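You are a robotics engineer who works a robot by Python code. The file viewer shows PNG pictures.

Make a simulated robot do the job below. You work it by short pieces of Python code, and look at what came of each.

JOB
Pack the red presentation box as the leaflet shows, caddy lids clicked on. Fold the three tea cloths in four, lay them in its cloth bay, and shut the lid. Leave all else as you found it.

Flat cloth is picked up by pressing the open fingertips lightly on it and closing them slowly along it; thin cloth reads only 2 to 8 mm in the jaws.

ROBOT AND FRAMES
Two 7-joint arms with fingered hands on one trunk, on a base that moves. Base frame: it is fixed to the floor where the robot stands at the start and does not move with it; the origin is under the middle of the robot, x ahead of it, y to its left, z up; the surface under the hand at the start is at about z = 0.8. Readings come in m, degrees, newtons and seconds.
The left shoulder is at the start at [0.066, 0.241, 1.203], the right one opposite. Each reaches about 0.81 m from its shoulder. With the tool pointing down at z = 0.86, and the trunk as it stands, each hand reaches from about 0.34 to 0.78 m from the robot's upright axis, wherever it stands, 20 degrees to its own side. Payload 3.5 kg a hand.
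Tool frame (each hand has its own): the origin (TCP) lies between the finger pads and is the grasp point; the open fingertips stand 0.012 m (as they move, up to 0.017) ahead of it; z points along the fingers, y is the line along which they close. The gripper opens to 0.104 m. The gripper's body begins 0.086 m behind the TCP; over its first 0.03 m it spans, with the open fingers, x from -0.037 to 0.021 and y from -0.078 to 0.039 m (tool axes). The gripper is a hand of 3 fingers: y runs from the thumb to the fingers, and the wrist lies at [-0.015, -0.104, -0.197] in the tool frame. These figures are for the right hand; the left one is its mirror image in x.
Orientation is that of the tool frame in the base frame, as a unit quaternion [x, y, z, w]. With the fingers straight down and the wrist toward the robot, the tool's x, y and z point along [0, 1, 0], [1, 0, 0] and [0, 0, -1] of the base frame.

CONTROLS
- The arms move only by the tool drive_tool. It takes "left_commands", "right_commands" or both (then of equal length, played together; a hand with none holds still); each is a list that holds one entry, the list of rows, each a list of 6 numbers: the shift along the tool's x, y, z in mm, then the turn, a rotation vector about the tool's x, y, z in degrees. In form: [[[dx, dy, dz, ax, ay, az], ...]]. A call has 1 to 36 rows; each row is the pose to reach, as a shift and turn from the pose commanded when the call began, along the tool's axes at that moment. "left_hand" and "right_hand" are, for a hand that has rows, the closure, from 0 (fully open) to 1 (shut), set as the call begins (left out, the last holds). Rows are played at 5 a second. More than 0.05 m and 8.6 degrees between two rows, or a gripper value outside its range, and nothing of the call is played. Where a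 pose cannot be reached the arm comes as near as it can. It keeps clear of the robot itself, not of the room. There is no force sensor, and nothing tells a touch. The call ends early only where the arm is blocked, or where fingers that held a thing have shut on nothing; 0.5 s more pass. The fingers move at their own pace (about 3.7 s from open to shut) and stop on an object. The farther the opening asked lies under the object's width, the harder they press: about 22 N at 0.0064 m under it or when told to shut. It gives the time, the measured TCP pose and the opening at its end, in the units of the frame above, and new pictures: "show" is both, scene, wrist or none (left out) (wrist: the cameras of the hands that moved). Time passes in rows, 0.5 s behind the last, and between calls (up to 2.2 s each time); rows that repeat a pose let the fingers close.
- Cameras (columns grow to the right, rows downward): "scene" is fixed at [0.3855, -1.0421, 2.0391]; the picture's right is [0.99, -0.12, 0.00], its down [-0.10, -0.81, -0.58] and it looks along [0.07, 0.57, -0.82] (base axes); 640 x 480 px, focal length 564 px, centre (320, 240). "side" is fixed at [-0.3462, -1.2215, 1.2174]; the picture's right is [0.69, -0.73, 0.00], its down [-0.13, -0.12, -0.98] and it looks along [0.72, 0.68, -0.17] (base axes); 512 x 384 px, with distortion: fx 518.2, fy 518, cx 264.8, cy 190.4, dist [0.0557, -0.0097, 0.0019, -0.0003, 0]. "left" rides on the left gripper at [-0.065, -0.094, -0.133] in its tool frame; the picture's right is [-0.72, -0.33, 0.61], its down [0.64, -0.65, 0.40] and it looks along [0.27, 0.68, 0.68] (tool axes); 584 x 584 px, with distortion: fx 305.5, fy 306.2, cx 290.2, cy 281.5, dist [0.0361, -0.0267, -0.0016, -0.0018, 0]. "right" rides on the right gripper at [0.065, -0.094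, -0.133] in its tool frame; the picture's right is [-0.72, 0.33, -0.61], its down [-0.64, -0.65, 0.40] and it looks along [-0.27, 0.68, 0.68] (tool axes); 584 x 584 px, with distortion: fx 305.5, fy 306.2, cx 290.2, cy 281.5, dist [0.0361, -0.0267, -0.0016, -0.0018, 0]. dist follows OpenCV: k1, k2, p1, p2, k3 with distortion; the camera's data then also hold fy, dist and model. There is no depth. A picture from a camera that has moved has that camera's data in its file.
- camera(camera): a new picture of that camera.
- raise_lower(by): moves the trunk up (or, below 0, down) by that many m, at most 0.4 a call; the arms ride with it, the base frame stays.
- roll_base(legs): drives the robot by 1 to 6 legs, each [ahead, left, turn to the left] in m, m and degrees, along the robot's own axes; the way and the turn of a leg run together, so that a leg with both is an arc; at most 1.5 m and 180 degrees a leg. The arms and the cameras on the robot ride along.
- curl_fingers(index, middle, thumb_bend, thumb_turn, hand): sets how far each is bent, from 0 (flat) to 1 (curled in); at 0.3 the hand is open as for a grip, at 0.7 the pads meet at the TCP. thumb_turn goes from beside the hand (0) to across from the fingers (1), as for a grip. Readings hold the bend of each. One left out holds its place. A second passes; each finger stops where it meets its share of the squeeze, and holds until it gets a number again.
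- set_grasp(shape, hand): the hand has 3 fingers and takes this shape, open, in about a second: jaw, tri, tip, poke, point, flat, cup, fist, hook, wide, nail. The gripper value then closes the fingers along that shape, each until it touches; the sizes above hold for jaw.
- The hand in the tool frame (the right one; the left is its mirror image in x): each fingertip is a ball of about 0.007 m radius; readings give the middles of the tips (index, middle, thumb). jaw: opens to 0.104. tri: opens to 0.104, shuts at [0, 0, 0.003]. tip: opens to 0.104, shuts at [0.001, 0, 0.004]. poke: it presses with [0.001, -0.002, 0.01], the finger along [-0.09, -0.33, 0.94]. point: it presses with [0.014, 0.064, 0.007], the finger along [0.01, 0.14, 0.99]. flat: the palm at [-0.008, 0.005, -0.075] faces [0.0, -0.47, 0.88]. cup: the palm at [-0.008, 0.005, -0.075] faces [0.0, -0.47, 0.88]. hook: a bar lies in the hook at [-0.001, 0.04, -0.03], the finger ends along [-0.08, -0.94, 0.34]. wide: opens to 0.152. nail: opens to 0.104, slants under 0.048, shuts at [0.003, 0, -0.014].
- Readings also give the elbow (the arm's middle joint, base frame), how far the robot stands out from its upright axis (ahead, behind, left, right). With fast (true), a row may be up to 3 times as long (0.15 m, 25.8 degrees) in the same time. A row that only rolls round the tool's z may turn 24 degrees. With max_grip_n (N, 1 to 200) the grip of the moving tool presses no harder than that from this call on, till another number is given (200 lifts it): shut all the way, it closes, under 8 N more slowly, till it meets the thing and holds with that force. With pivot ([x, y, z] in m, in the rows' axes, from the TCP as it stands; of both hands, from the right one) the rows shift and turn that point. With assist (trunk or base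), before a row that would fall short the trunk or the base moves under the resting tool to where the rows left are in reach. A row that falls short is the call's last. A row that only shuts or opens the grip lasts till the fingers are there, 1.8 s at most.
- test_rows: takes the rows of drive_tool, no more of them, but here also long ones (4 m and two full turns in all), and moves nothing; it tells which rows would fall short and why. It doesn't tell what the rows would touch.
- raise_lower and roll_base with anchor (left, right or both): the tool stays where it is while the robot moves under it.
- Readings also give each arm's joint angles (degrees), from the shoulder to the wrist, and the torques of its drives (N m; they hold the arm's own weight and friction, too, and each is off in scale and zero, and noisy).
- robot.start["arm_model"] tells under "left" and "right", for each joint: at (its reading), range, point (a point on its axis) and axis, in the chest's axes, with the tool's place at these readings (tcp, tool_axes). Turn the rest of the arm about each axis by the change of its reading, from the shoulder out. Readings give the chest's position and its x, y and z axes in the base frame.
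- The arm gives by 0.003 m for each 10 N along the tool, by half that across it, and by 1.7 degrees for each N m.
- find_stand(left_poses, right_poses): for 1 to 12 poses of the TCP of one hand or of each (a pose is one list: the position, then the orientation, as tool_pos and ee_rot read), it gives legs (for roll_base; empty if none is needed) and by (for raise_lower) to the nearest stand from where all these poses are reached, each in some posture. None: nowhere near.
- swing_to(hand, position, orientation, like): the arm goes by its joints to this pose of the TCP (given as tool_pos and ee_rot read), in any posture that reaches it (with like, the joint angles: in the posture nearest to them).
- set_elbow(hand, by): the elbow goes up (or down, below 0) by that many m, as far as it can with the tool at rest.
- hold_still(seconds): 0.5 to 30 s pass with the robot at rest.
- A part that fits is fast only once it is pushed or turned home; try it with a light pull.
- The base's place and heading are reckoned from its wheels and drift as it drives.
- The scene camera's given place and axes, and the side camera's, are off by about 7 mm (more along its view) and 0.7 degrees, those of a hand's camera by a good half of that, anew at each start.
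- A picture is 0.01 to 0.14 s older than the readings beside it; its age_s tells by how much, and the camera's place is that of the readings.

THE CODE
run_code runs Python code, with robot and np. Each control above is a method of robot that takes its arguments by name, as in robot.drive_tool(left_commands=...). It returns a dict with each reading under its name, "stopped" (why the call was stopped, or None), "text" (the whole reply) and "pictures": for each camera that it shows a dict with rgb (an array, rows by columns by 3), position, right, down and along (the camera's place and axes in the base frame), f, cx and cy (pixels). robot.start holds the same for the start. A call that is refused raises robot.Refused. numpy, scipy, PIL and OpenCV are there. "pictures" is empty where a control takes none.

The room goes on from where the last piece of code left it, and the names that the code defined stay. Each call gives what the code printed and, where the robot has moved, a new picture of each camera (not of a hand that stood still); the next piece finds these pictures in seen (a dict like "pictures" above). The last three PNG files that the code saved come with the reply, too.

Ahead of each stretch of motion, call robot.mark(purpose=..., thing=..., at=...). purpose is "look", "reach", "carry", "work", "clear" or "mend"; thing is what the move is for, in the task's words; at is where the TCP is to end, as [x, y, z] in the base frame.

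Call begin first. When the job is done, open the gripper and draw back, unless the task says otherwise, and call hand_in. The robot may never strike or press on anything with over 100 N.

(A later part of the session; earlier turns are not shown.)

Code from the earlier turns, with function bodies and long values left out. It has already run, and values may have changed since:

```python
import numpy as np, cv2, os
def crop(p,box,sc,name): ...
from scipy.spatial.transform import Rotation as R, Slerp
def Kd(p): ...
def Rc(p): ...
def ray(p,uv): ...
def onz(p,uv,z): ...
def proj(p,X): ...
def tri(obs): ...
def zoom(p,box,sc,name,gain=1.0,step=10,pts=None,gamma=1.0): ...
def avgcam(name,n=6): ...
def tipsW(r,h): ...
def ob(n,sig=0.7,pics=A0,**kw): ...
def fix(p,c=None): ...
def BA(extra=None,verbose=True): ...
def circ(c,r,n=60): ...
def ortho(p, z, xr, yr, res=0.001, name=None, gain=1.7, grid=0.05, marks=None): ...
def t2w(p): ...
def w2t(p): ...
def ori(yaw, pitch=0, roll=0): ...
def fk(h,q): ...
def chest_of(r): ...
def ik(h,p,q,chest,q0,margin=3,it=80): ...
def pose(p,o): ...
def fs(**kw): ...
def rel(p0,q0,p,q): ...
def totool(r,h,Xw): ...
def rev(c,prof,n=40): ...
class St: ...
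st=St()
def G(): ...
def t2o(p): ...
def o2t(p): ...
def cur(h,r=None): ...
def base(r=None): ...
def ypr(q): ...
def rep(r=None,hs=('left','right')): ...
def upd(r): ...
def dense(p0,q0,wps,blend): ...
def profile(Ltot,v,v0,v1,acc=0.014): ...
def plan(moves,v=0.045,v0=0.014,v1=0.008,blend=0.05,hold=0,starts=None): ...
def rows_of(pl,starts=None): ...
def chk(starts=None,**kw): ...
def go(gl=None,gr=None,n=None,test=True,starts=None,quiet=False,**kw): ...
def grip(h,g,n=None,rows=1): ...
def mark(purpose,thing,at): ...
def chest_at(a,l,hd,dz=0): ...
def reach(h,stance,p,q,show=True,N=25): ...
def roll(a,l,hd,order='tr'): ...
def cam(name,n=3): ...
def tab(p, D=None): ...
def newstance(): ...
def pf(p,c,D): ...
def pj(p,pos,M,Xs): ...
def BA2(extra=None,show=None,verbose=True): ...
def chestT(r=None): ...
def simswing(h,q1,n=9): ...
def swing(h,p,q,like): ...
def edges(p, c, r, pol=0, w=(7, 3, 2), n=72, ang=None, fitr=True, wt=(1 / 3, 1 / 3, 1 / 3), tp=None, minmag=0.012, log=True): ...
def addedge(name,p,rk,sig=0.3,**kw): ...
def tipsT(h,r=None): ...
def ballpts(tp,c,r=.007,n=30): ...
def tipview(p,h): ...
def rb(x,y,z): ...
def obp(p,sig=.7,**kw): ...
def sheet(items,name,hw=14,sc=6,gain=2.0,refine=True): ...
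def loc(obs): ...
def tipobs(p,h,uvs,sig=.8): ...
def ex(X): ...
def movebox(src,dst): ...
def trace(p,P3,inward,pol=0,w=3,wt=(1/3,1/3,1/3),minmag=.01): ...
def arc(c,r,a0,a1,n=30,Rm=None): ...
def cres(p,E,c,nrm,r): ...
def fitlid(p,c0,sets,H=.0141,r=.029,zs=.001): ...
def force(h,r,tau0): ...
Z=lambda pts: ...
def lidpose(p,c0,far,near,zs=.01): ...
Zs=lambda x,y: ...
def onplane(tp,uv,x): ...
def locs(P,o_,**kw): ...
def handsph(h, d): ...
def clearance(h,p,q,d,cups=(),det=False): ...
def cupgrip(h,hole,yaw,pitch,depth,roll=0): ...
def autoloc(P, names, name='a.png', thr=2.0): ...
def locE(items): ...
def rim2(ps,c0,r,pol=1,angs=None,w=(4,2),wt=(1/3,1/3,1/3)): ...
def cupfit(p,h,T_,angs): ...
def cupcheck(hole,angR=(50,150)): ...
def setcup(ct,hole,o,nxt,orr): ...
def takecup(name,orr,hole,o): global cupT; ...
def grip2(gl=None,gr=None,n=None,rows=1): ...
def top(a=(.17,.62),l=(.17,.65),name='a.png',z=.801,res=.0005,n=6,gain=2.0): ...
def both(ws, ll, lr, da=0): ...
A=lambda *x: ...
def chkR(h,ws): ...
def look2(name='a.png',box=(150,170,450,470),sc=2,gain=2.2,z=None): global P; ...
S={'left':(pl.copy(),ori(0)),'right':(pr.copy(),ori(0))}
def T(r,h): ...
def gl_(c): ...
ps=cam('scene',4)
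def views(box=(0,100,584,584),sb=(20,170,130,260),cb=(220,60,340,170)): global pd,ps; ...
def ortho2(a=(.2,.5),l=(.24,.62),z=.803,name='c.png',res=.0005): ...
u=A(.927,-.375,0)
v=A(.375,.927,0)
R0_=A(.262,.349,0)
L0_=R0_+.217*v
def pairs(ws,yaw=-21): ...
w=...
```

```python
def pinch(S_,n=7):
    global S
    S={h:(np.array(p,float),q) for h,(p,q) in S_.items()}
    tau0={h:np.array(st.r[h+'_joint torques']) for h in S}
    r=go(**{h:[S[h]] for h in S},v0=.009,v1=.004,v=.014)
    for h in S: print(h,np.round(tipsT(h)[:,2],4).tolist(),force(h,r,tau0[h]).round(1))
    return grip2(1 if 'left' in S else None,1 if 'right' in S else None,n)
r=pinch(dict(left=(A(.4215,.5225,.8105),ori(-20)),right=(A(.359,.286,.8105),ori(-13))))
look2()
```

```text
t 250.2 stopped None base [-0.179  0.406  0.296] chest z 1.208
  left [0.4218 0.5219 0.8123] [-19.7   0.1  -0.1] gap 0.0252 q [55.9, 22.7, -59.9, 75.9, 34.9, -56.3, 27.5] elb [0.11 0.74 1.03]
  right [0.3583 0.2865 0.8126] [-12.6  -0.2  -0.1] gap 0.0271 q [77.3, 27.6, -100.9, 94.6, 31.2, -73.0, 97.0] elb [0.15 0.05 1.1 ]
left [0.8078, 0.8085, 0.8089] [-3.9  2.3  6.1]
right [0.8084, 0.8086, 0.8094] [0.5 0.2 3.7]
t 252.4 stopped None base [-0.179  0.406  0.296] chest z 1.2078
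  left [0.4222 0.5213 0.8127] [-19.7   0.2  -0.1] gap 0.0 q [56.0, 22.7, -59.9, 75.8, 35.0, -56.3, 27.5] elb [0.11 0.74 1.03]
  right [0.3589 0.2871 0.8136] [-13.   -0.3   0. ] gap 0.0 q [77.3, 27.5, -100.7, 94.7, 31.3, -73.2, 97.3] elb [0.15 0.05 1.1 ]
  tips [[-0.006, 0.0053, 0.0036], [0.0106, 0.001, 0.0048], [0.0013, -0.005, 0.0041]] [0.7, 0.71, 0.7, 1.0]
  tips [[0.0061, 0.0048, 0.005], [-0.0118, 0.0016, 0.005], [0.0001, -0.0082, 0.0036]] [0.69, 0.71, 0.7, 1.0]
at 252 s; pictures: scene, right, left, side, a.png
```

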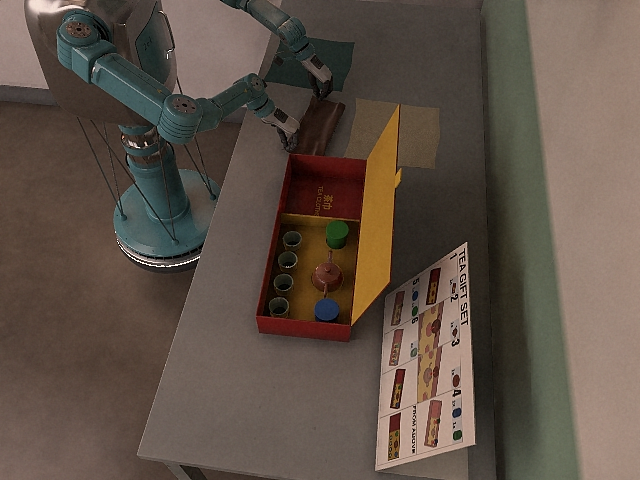

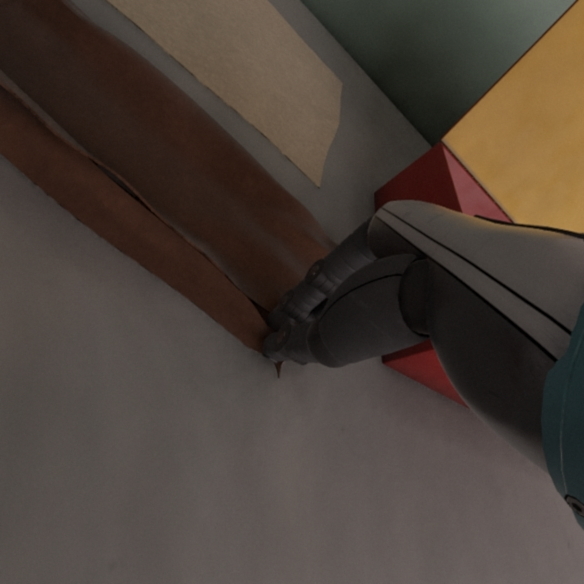

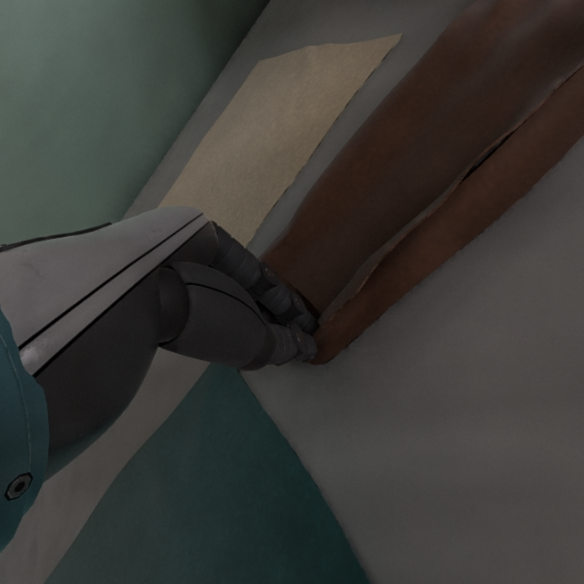

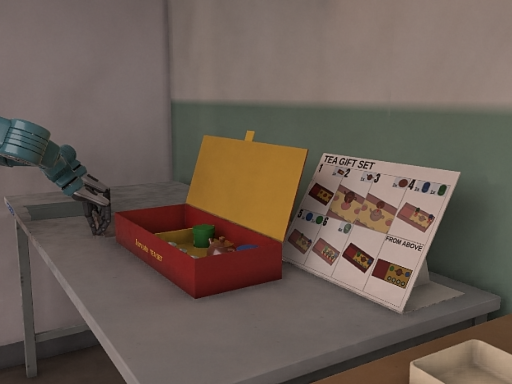

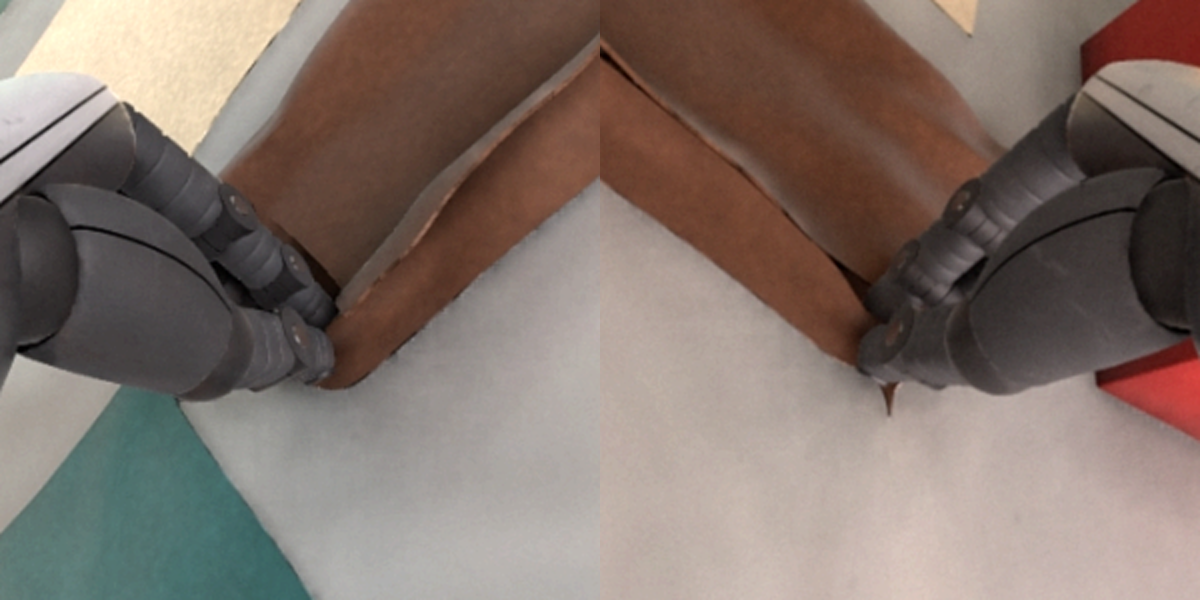

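```python
mark('mend','brown tea cloth',(.29,.40,1.07))
def sym(ws,lc=.40,d=.242,yaw=0):
    v=A(-np.sin(np.radians(yaw)),np.cos(np.radians(yaw)),0)
    return dict(left=[(A(a,lc,z)+v*d/2,ori(yaw,p)) for a,z,p in ws],right=[(A(a,lc,z)-v*d/2,ori(yaw,p)) for a,z,p in ws])
w=sym([(.365,.94,8),(.32,1.03,15),(.28,1.075,22)])
w['left'].insert(0,(A(.413,.521,.85),ori(-16))); w['right'].insert(0,(A(.362,.285,.85),ori(-11)))
chk(starts=S,**w)
r=go(**w,starts=S,v=.035,v0=.008,v1=.008,blend=.04)
views(sb=(0,100,130,260),cb=(200,10,350,170))
```

```text
rows 10 every row is in reach
left fingertips at the last pose, as now bent (base frame): [[0.399, 0.439, 1.073], [0.4, 0.455, 1.072], [0.392, 0.448, 1.069]]
right fingertips at the last pose, as now bent (base frame): [[0.346, 0.216, 1.073], [0.339, 0.2, 1.072], [0.332, 0.213, 1.069]]
t 255.2 stopped None base [-0.179  0.406  0.296] chest z 1.2076
  left [0.28   0.5214 1.075 ] [ 0.2 22.  -0.3] gap 0.0 q [63.6, 28.0, -53.4, 140.3, 15.7, -114.4, 63.9] elb [0.12 0.77 1.07]
  right [0.28   0.2797 1.0751] [ 0.3 21.6 -0.1] gap 0.0 q [101.8, 42.6, -90.7, 142.0, 35.8, -97.6, 95.9] elb [ 0.13 -0.01  1.22]
at 257 s; pictures: scene, right, left, side, a.png
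```

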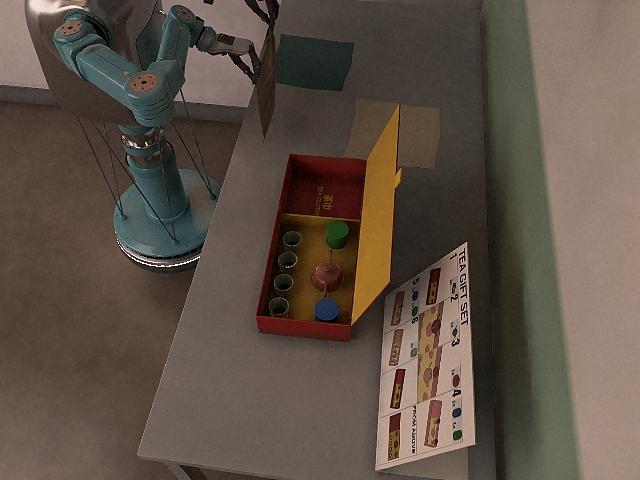

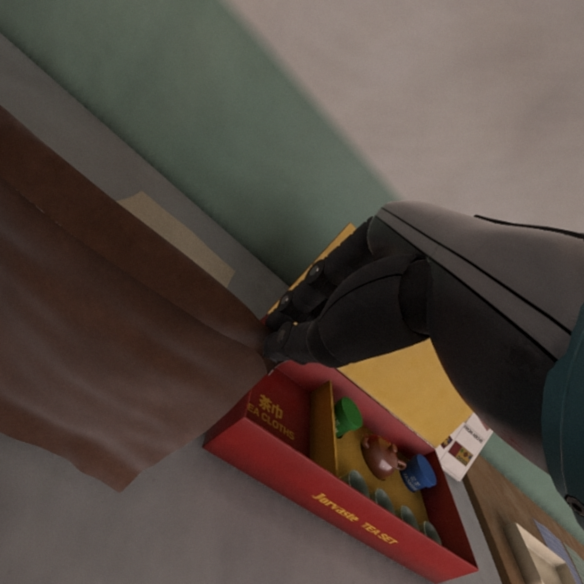

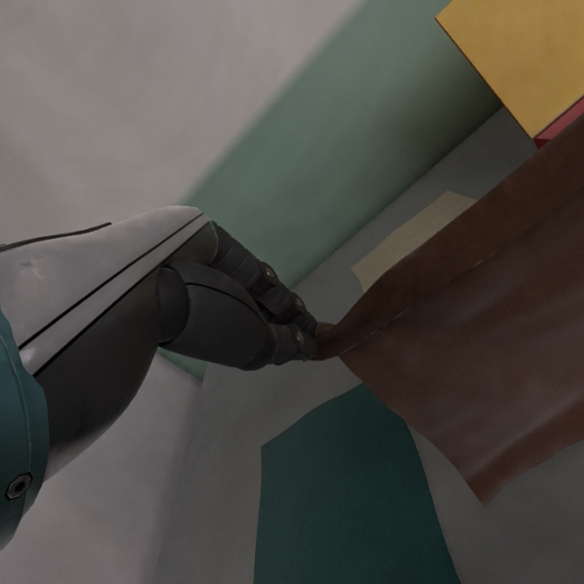

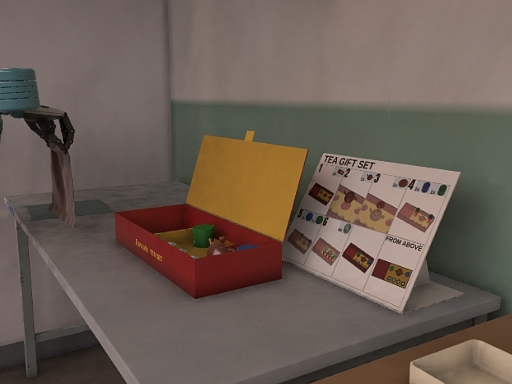

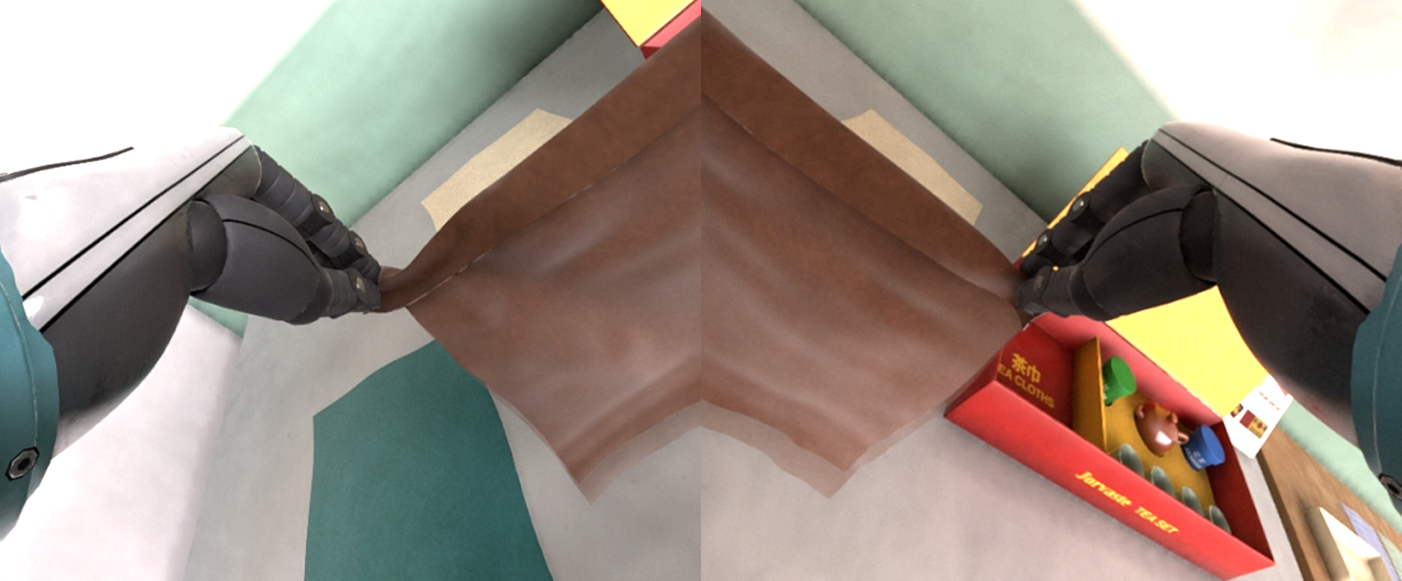

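```python
mark('work','brown tea cloth',(.46,.40,.935))
w=sym([(.325,1.043,16),(.395,.995,8),(.46,.935,0)],d=.239)
r=go(**w,v=.028,v0=.012,v1=.01,blend=.04)
views(sb=(30,130,150,260),cb=(230,40,360,170)); ortho2(a=(.26,.52),l=(.2,.6),z=.801)
```

```text
t 259.4 stopped None base [-0.179  0.406  0.296] chest z 1.207
  left [0.46   0.5195 0.9354] [-0.1 -0.1  0.2] gap 0.0 q [67.0, 16.0, -53.1, 76.6, 28.2, -79.7, 43.4] elb [0.15 0.71 1.07]
  right [0.4611 0.2802 0.9355] [-0.2 -0.   0.2] gap 0.0 q [91.2, 26.3, -94.2, 78.9, 52.8, -62.5, 64.3] elb [0.17 0.06 1.17]
at 260 s; pictures: scene, right, left, side, a.png, b.png, c.png
```

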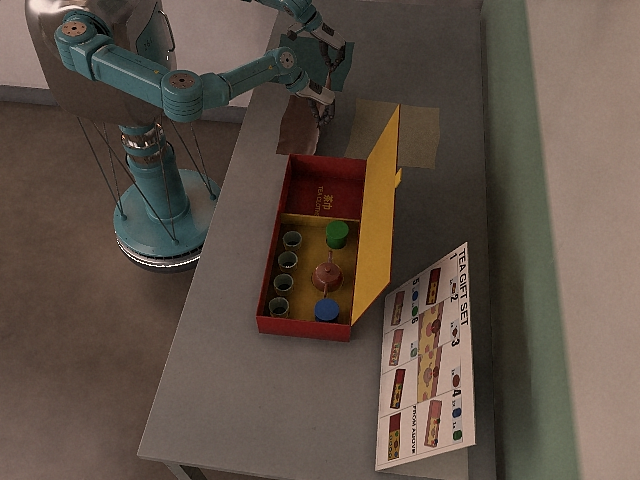

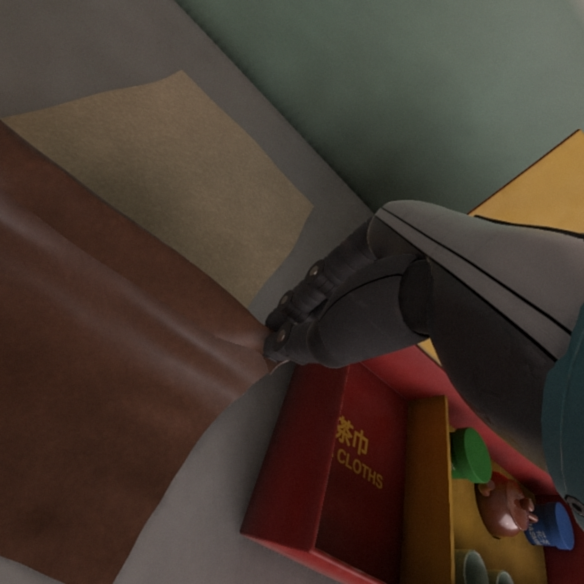

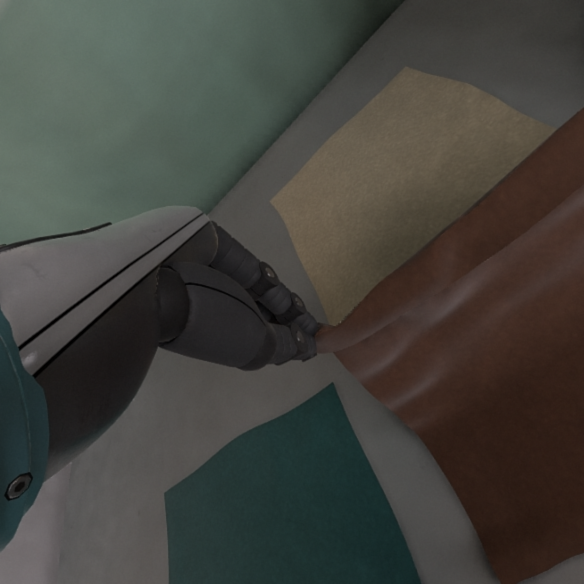

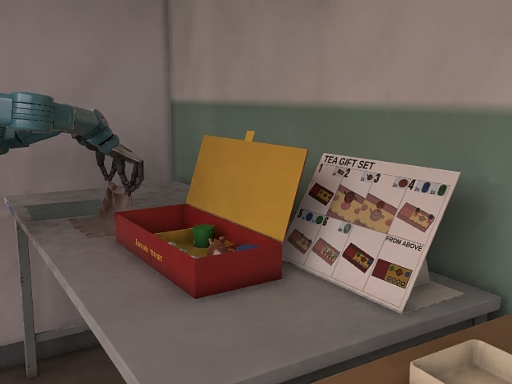

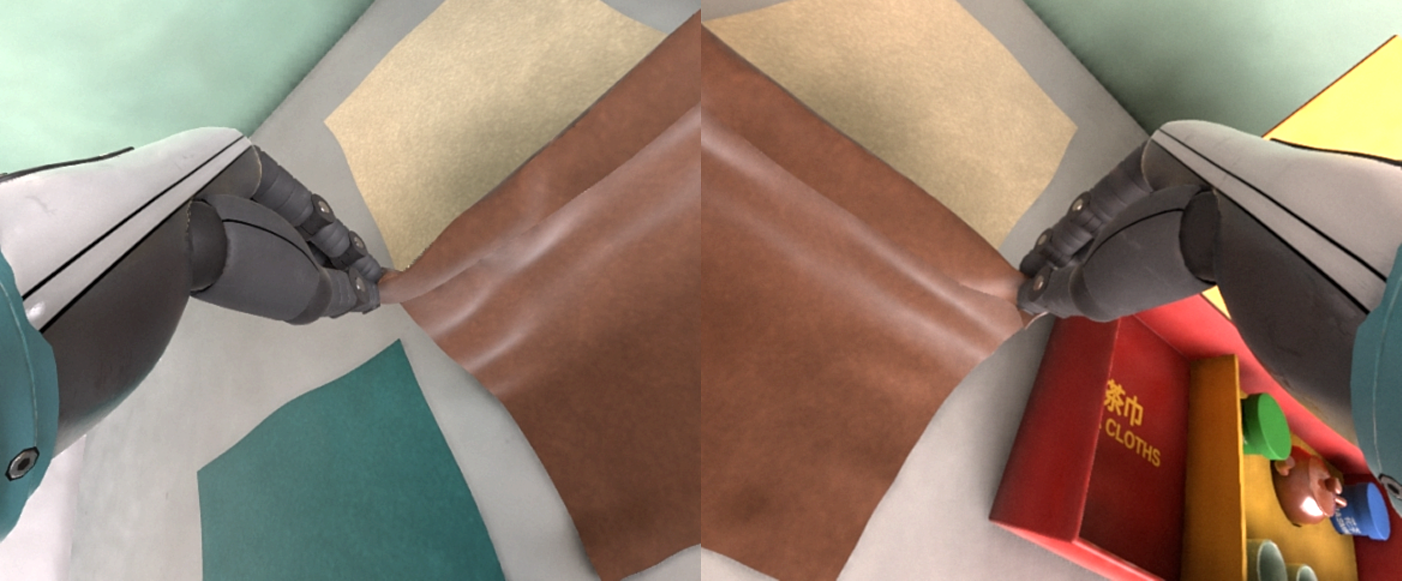

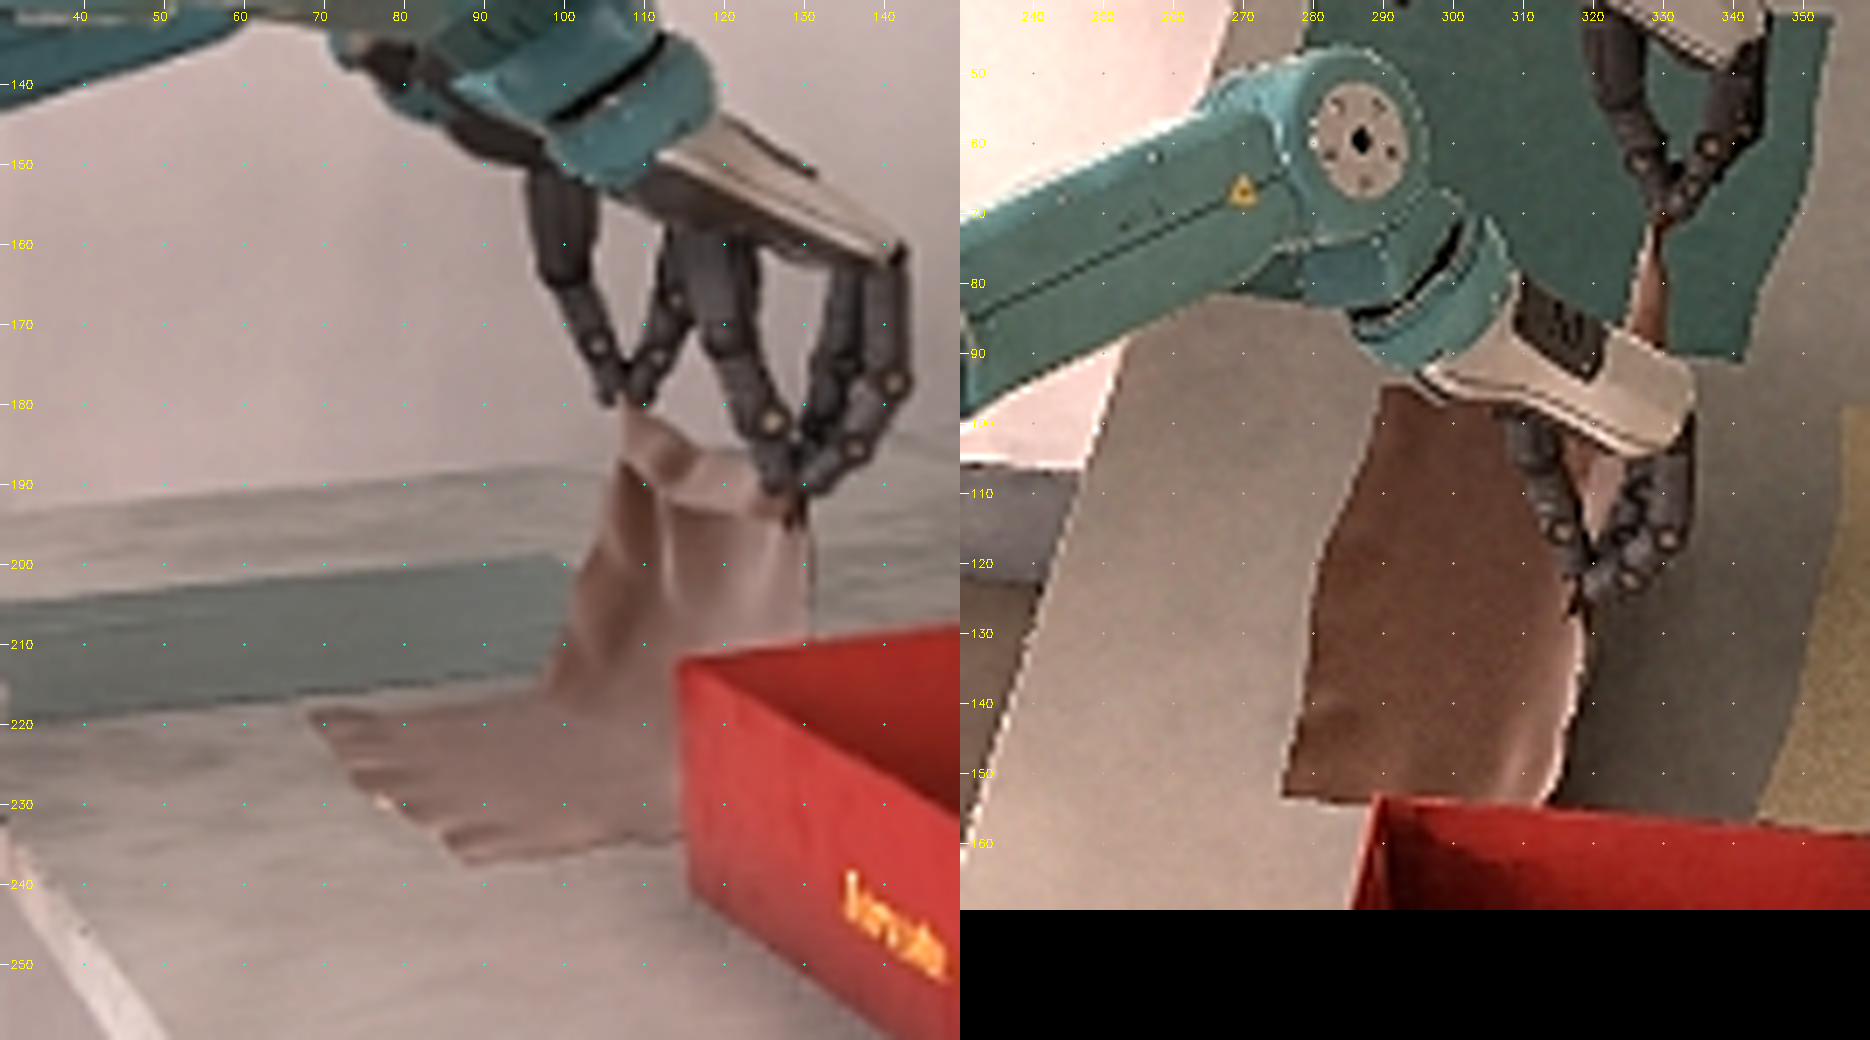

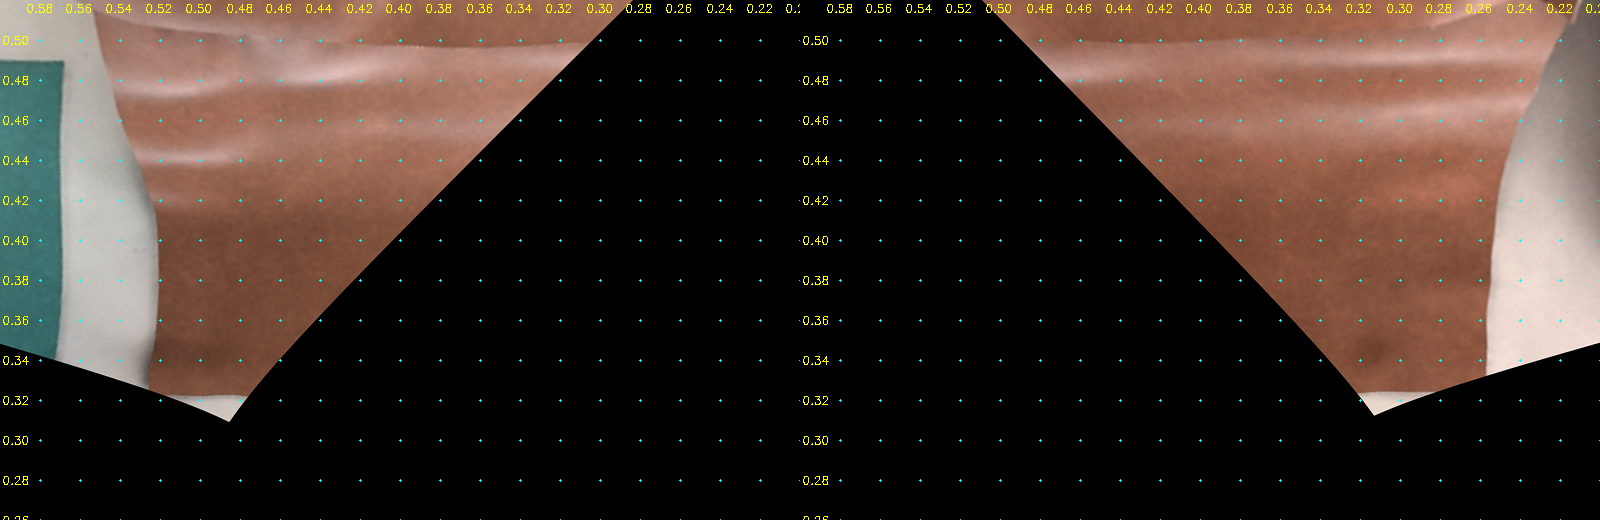

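```python
mark('work','brown tea cloth',(.35,.395,.838))
w=sym([(.445,.90,-4),(.40,.868,-12),(.352,.842,-20)],lc=.395,d=.239)
chk(**w)
r=go(**w,v=.022,v0=.01,v1=.007,blend=.03)
views(sb=(30,160,150,260),cb=(230,60,360,170)); ortho2(a=(.26,.52),l=(.2,.6),z=.802)
```

```text
rows 7 every row is in reach
left fingertips at the last pose, as now bent (base frame): [[0.465, 0.416, 0.836], [0.465, 0.432, 0.837], [0.458, 0.425, 0.839]]
right fingertips at the last pose, as now bent (base frame): [[0.411, 0.196, 0.836], [0.404, 0.18, 0.837], [0.398, 0.192, 0.841]]
t 262.0 stopped None base [-0.179  0.406  0.296] chest z 1.2073
  left [0.3522 0.5145 0.8416] [ -0.2 -19.8  -0.1] gap 0.0 q [57.1, 17.9, -55.0, 82.2, 36.4, -89.2, 46.3] elb [0.12 0.72 1.03]
  right [0.3516 0.2744 0.8413] [ -0.  -20.   -0.4] gap 0.0 q [83.8, 29.2, -97.1, 85.2, 63.2, -67.6, 63.5] elb [0.16 0.05 1.14]
at 262 s; pictures: scene, right, left, side, a.png, b.png, c.png
```

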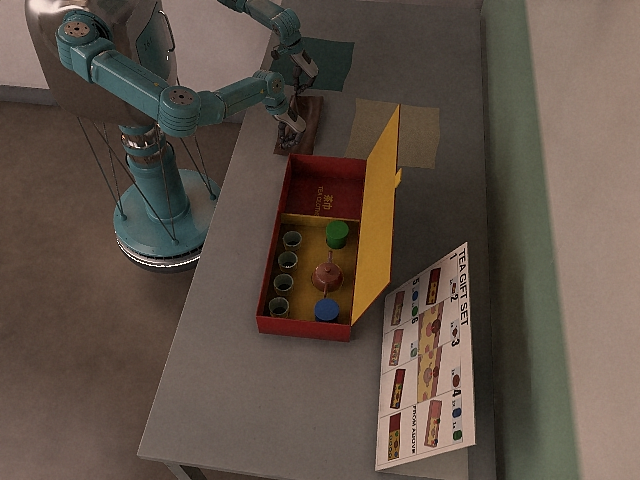

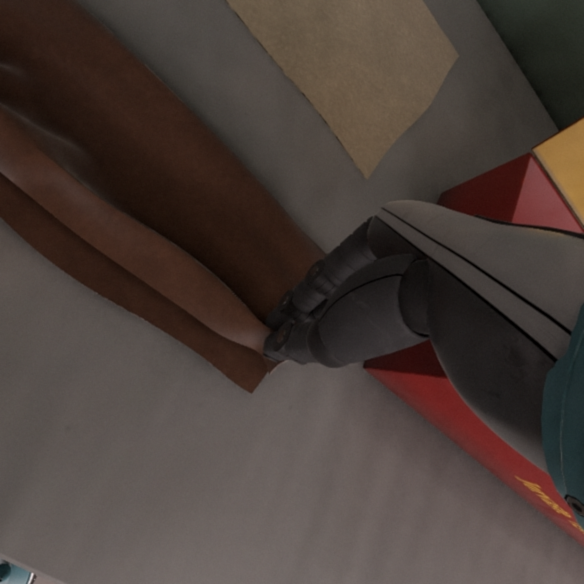

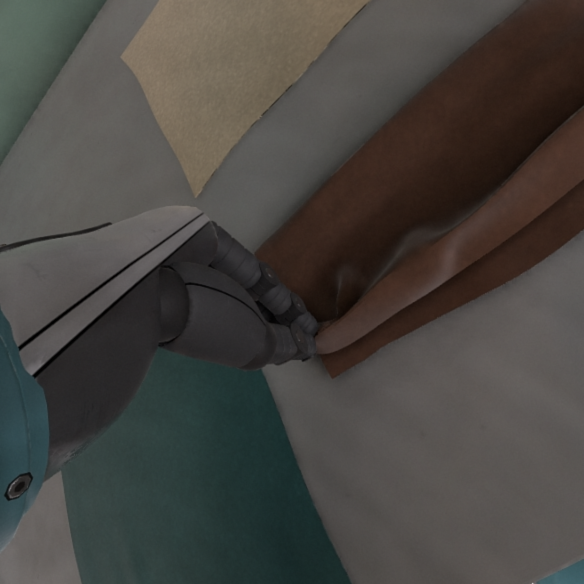

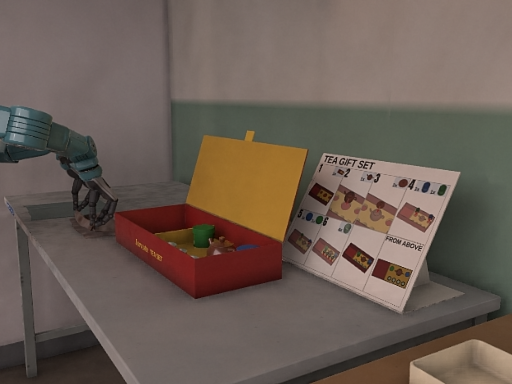

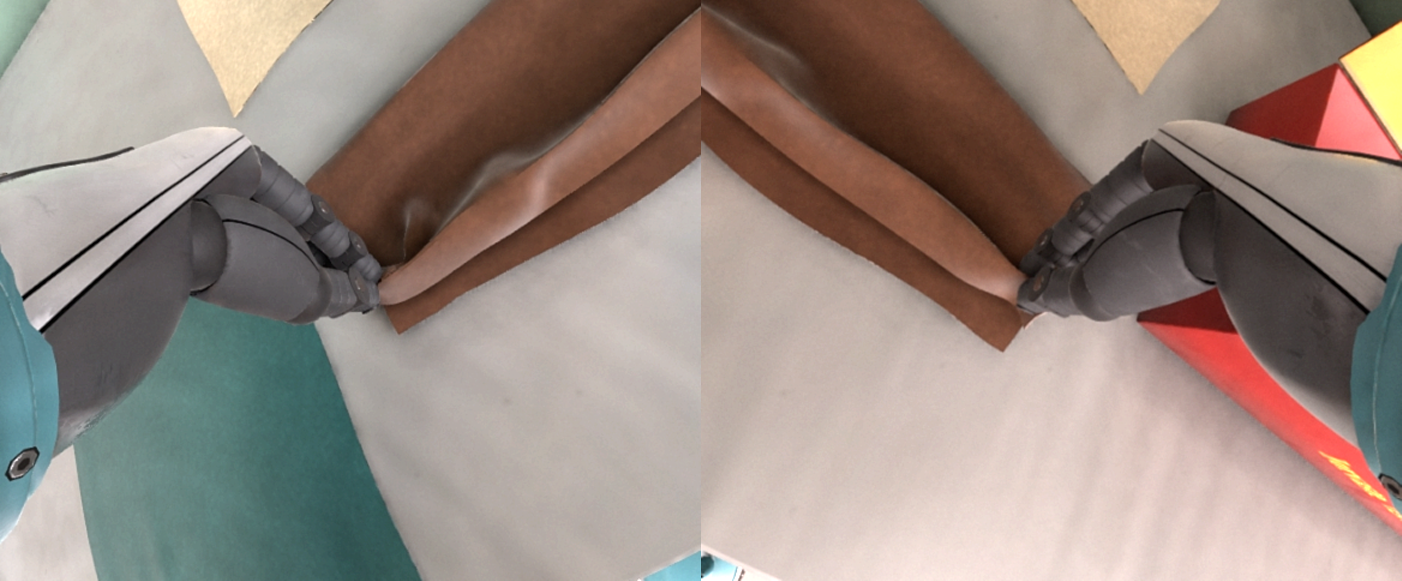

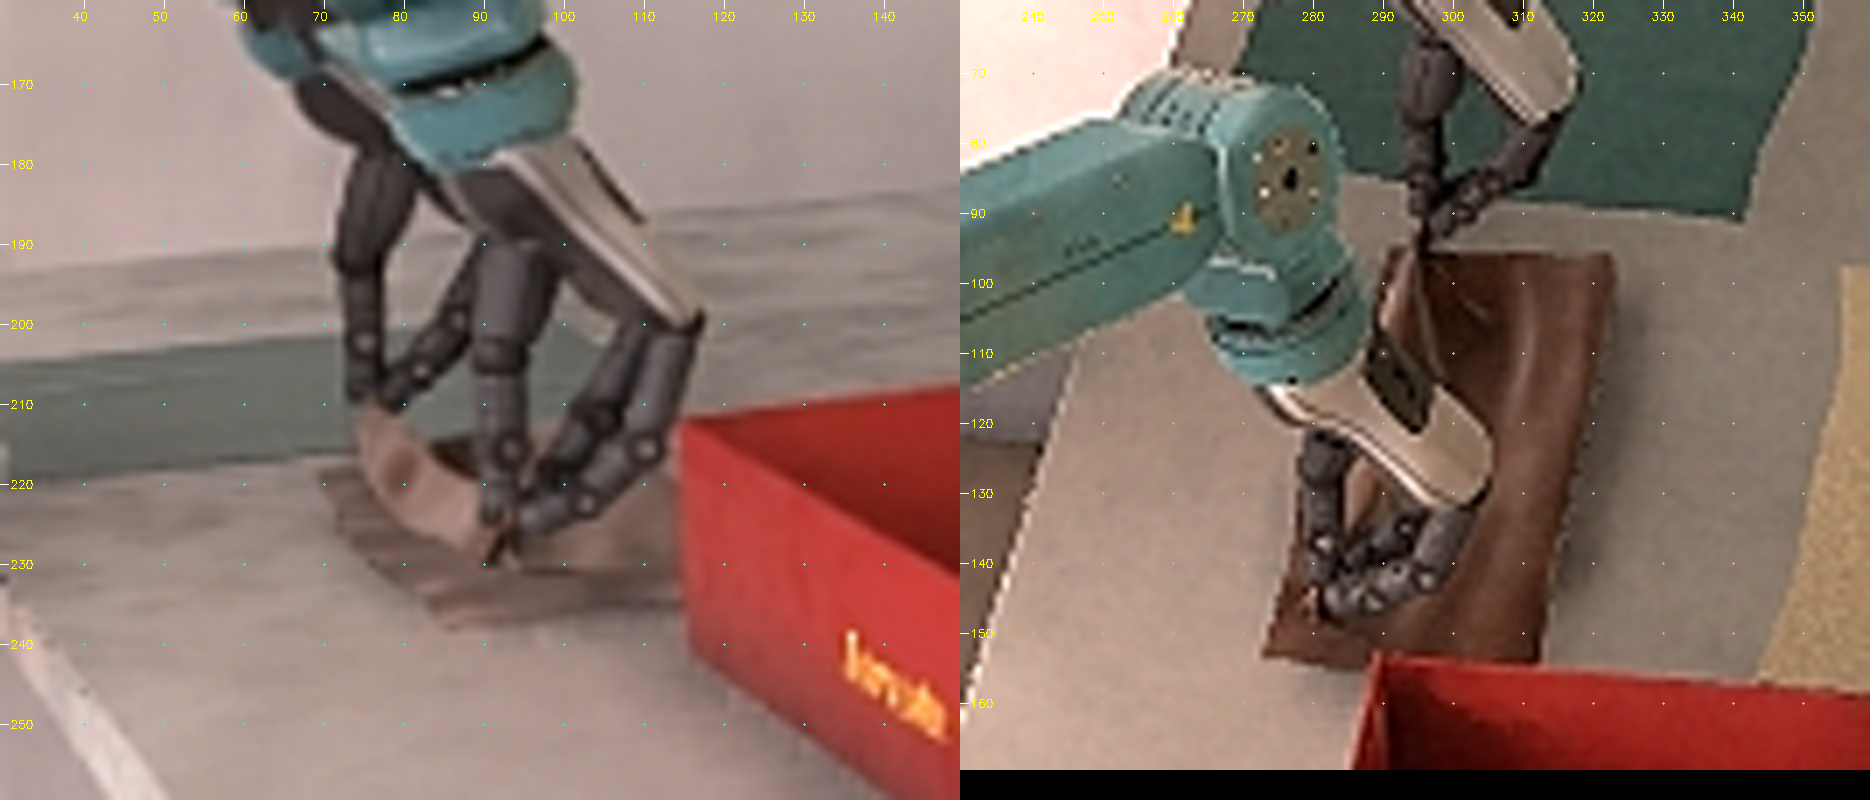

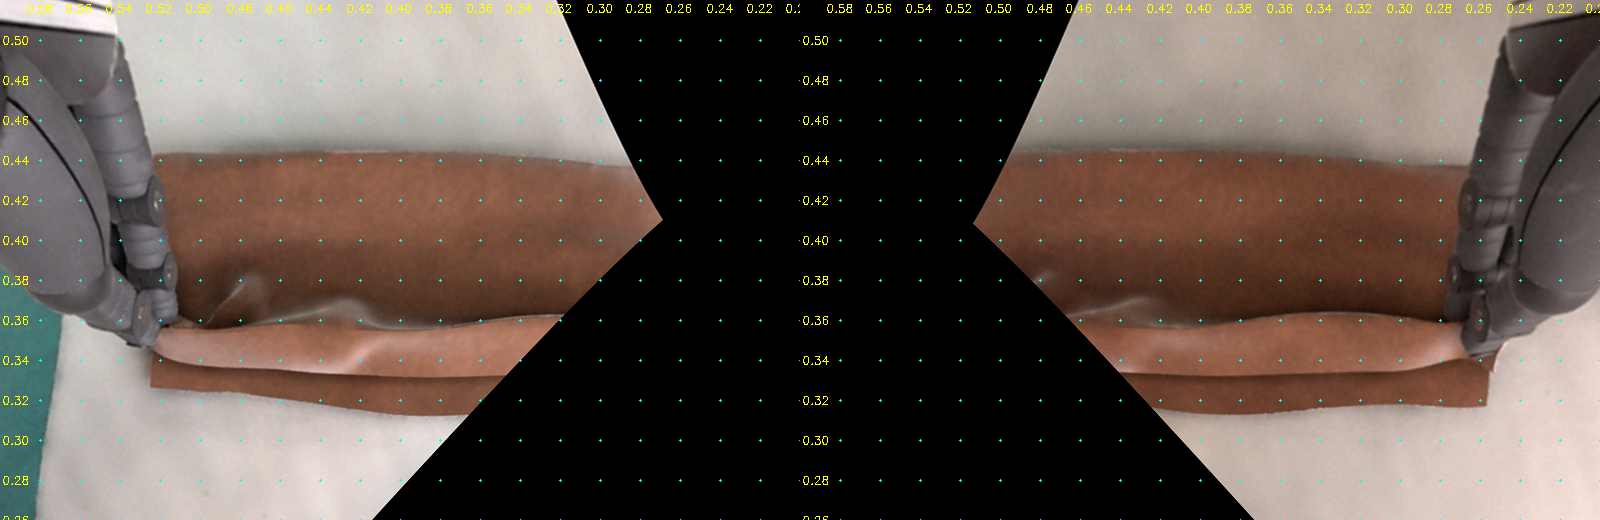

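```python
for far in('right','left'):
    near='left' if far=='right' else 'right'; Y=dict(left=-90,right=90)
    print('far',far)
    for h,a in((far,.42),(near,.338)):
        chkR(h,[(A(a,.39+(.1 if h=='left' else -.1),.90),ori(Y[h]/2)),(A(a,.39,.87),ori(Y[h])),(A(a,.39,.811),ori(Y[h]))])
```

```text
far right
right hand would fall short: row 3 (row 3: the arm is stretched; short by 0.03 m and 0.0 degrees; the last pose is in reach with the trunk moved by -0.1 m; with assist the robot looks for a place from which the rows are in reach)
right fingertips at the last pose, as now bent (base frame): [[0.495, 0.293, 0.807], [0.512, 0.286, 0.807], [0.498, 0.279, 0.808]]
every row is in reach
left fingertips at the last pose, as now bent (base frame): [[0.413, 0.301, 0.807], [0.43, 0.301, 0.807], [0.422, 0.308, 0.808]]
far left
left hand would fall short: row 2, 3 (row 2: the arm is stretched; short by 0.006 m and 2.0 degrees; the last pose is in reach with the trunk moved by -0.15 m; with assist the robot looks for a place from which the rows are in reach)
left fingertips at the last pose, as now bent (base frame): [[0.493, 0.282, 0.807], [0.509, 0.282, 0.807], [0.502, 0.289, 0.808]]
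every row is in reach
right fingertips at the last pose, as now bent (base frame): [[0.415, 0.312, 0.807], [0.432, 0.305, 0.807], [0.418, 0.298, 0.808]]
at 262 s; pictures: scene, side
```

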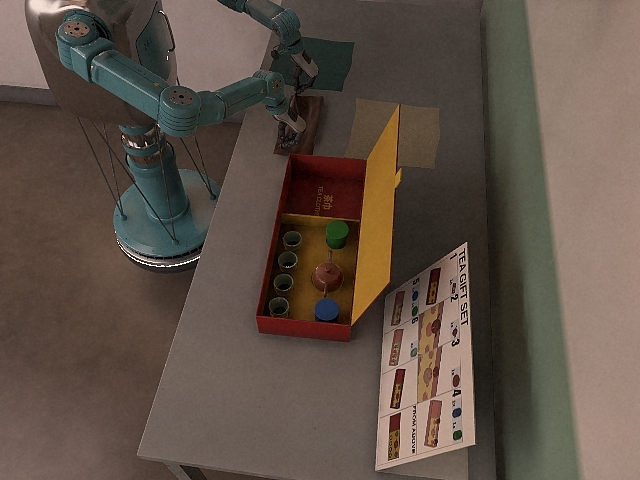

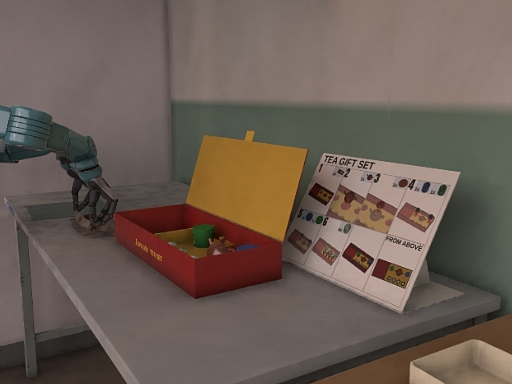

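```python
def simpath(h,stance,ws,q0,show=True,n=8):
    ch=chest_at(*stance); x=np.array(q0,float); prev=None; out=[]
    for p,q in ws:
        steps=[(p,q)] if prev is None else [(prev[0]+(p-prev[0])*t,Slerp([0,1],R.concatenate([prev[1],q]))(t)) for t in np.linspace(0,1,n+1)[1:]]
        em=0
        for pp_,qq in steps: x,e,pts=ik(h,pp_,qq,ch,x); em=max(em,e)
        prev=(p,q); out.append(x.copy())
        if show: print(' ',h[0],p.round(3),ypr(q).round(),'err',round(em,4),x.round(),'elb',pts[3].round(2))
    return out
for stn in((-.02,.21,0),(-.03,.25,0)):
    print(stn)
    simpath('left',stn,[(A(.48,.40,.92),ori(-20)),(A(.338,.39,.88),ori(-90)),(A(.338,.39,.811),ori(-90)),(A(.338,.39,1.0),ori(-90)),(A(.455,.20,.98),ori(-90)),(A(.455,.065,.83),ori(-90))],st.r['left_joint angles'])
    simpath('right',stn,[(A(.48,.15,.95),ori(20)),(A(.42,.39,.88),ori(90)),(A(.42,.39,.811),ori(90)),(A(.42,.39,1.0),ori(90)),(A(.537,.20,.98),ori(90)),(A(.537,.065,.83),ori(90))],st.r['right_joint angles'])
```

```text
(-0.02, 0.21, 0)
  l [0.48 0.4  0.92] [-20.   0.   0.] err 0.0001 [ 49.  46. -47. 117.  43. -76.  34.] elb [0.21 0.65 1.05]
  l [0.338 0.39  0.88 ] [-90.   0.   0.] err 0.0 [ 44.  60. -53. 121.  88. -64. -43.] elb [0.16 0.7  1.08]
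  l [0.338 0.39  0.811] [-90.   0.   0.] err 0.0002 [ 38.  56. -56. 113.  83. -58. -50.] elb [0.16 0.69 1.05]
  l [0.338 0.39  1.   ] [-90.   0.   0.] err 0.0 [ 58.  61. -45. 127. 100. -76. -32.] elb [0.19 0.7  1.11]
  l [0.455 0.2   0.98 ] [-90.   0.   0.] err 0.0 [ 72.  19. -60.  90.  82. -77. -28.] elb [0.32 0.52 1.09]
  l [0.455 0.065 0.83 ] [-90.   0.   0.] err 0.0 [ 64.  -6. -69.  56.  72. -59. -40.] elb [0.3  0.39 1.05]
  r [0.48 0.15 0.95] [20.  0.  0.] err 0.0002 [ 93.  32. -96. 113.  49. -68.  69.] elb [ 0.31 -0.17  1.18]
  r [0.42 0.39 0.88] [90.  0.  0.] err 0.0002 [ 84.  -6. -98.  66.  94. -44. -22.] elb [0.33 0.03 1.13]
  r [0.42  0.39  0.811] [90.  0.  0.] err 0.0002 [ 76.  -9. -99.  57.  94. -40. -31.] elb [0.32 0.05 1.09]
  r [0.42 0.39 1.  ] [90.  0.  0.] err 0.0 [ 97.  -4. -91.  73. 100. -53. -16.] elb [0.34 0.02 1.2 ]
  r [0.537 0.2   0.98 ] [90.  0.  0.] err 0.0 [ 91.  17. -84.  64. 110. -65. -49.] elb [ 0.34 -0.09  1.18]
  r [0.537 0.065 0.83 ] [90.  0.  0.] err 0.0 [ 75.  28. -84.  58. 112. -61. -74.] elb [ 0.31 -0.15  1.1 ]
(-0.03, 0.25, 0)
  l [0.48 0.4  0.92] [-20.   0.   0.] err 0.0 [ 52.  39. -50. 114.  39. -79.  36.] elb [0.22 0.66 1.04]
  l [0.338 0.39  0.88 ] [-90.   0.   0.] err 0.0 [ 48.  52. -57. 120.  83. -65. -36.] elb [0.18 0.71 1.06]
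  l [0.338 0.39  0.811] [-90.   0.   0.] err 0.0002 [ 42.  50. -60. 112.  79. -59. -44.] elb [0.17 0.7  1.04]
  l [0.338 0.39  1.   ] [-90.   0.   0.] err 0.0 [ 62.  52. -49. 125.  95. -77. -25.] elb [0.21 0.72 1.1 ]
  l [0.455 0.2   0.98 ] [-90.   0.   0.] err 0.0 [ 75.  12. -62.  83.  81. -76. -28.] elb [0.32 0.53 1.1 ]
  l [0.455 0.065 0.83 ] [-90.   0.   0.] err 0.0001 [ 67. -18. -69.  37.  76. -57. -48.] elb [0.28 0.37 1.07]
  r [0.48 0.15 0.95] [20.  0.  0.] err 0.0001 [ 93.  39. -95. 113.  50. -64.  64.] elb [ 0.29 -0.16  1.18]
  r [0.42 0.39 0.88] [90.  0.  0.] err 0.0001 [ 85.   1. -98.  73.  95. -44. -24.] elb [0.33 0.03 1.14]
  r [0.42  0.39  0.811] [90.  0.  0.] err 0.0002 [  77.   -2. -100.   64.   95.  -40.  -32.] elb [0.32 0.05 1.1 ]
  r [0.42 0.39 1.  ] [90.  0.  0.] err 0.0 [ 97.   3. -91.  79. 101. -53. -18.] elb [0.34 0.02 1.2 ]
  r [0.537 0.2   0.98 ] [90.  0.  0.] err 0.0 [ 92.  21. -85.  63. 113. -67. -54.] elb [ 0.33 -0.07  1.18]
  r [0.537 0.065 0.83 ] [90.  0.  0.] err 0.0 [ 76.  30. -83.  51. 116. -65. -81.] elb [ 0.29 -0.11  1.1 ]
at 262 s; pictures: none, as the robot has not moved
```

```python
w=sym([(.348,.834,-20)],lc=.395,d=.239)
r=go(**w,v0=.006,v1=.004)
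mark('clear','brown tea cloth',(.34,.40,.95))
r=grip2(.78,.78)
w=dict(left=[(A(.348,.5145,.875),ori(-2,-16)),(A(.325,.56,.945),ori(-25,0))],right=[(A(.348,.2755,.875),ori(2,-16)),(A(.33,.32,.95),ori(25,0))])
r=go(**w,v=.04,v0=.012,v1=.012,blend=.03,gl=.42,gr=.42)
views(sb=(30,160,150,260),cb=(230,60,360,170)); ortho2(a=(.26,.52),l=(.2,.6),z=.803)
```

```text
t 262.9 stopped None base [-0.179  0.406  0.296] chest z 1.2073
  left [0.3482 0.5142 0.8342] [  0.3 -19.8   0. ] gap 0.0 q [56.1, 18.1, -55.2, 82.7, 35.7, -88.8, 47.2] elb [0.11 0.72 1.02]
  right [0.3481 0.2762 0.8347] [  0.2 -20.    0.1] gap 0.0 q [82.9, 29.3, -97.1, 85.5, 62.6, -66.9, 64.0] elb [0.16 0.05 1.13]
t 264.1 stopped None base [-0.179  0.406  0.296] chest z 1.2073
  left [0.3483 0.5141 0.8343] [  0.3 -19.8   0. ] gap 0.0214 q [56.1, 18.1, -55.2, 82.7, 35.7, -88.8, 47.1] elb [0.11 0.72 1.02]
  right [0.3482 0.2759 0.8347] [  0. -20.   0.] gap 0.0216 q [82.9, 29.3, -97.1, 85.5, 62.6, -66.9, 64.0] elb [0.16 0.05 1.13]
  tips [[-0.0065, 0.0189, 0.0037], [0.0111, 0.0183, 0.0038], [-0.0008, -0.019, 0.0027]] [0.61, 0.61, 0.62, 1.0]
  tips [[0.0055, 0.018, 0.0032], [-0.0108, 0.018, 0.0045], [-0.0004, -0.0198, 0.0028]] [0.61, 0.61, 0.62, 1.0]
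t 266.2 stopped None base [-0.179  0.406  0.296] chest z 1.2071
  left [0.3252 0.56   0.9447] [-25.   -0.4  -0.2] gap 0.0601 q [53.4, 39.3, -46.8, 114.8, 44.9, -80.5, 29.7] elb [0.07 0.82 1.05]
  right [0.3301 0.3202 0.9503] [25.1  0.2 -0. ] gap 0.0605 q [91.6, 38.5, -94.2, 112.2, 51.7, -62.3, 58.9] elb [0.14 0.   1.18]
at 266 s; pictures: scene, right, left, side, a.png, b.png, c.png
```

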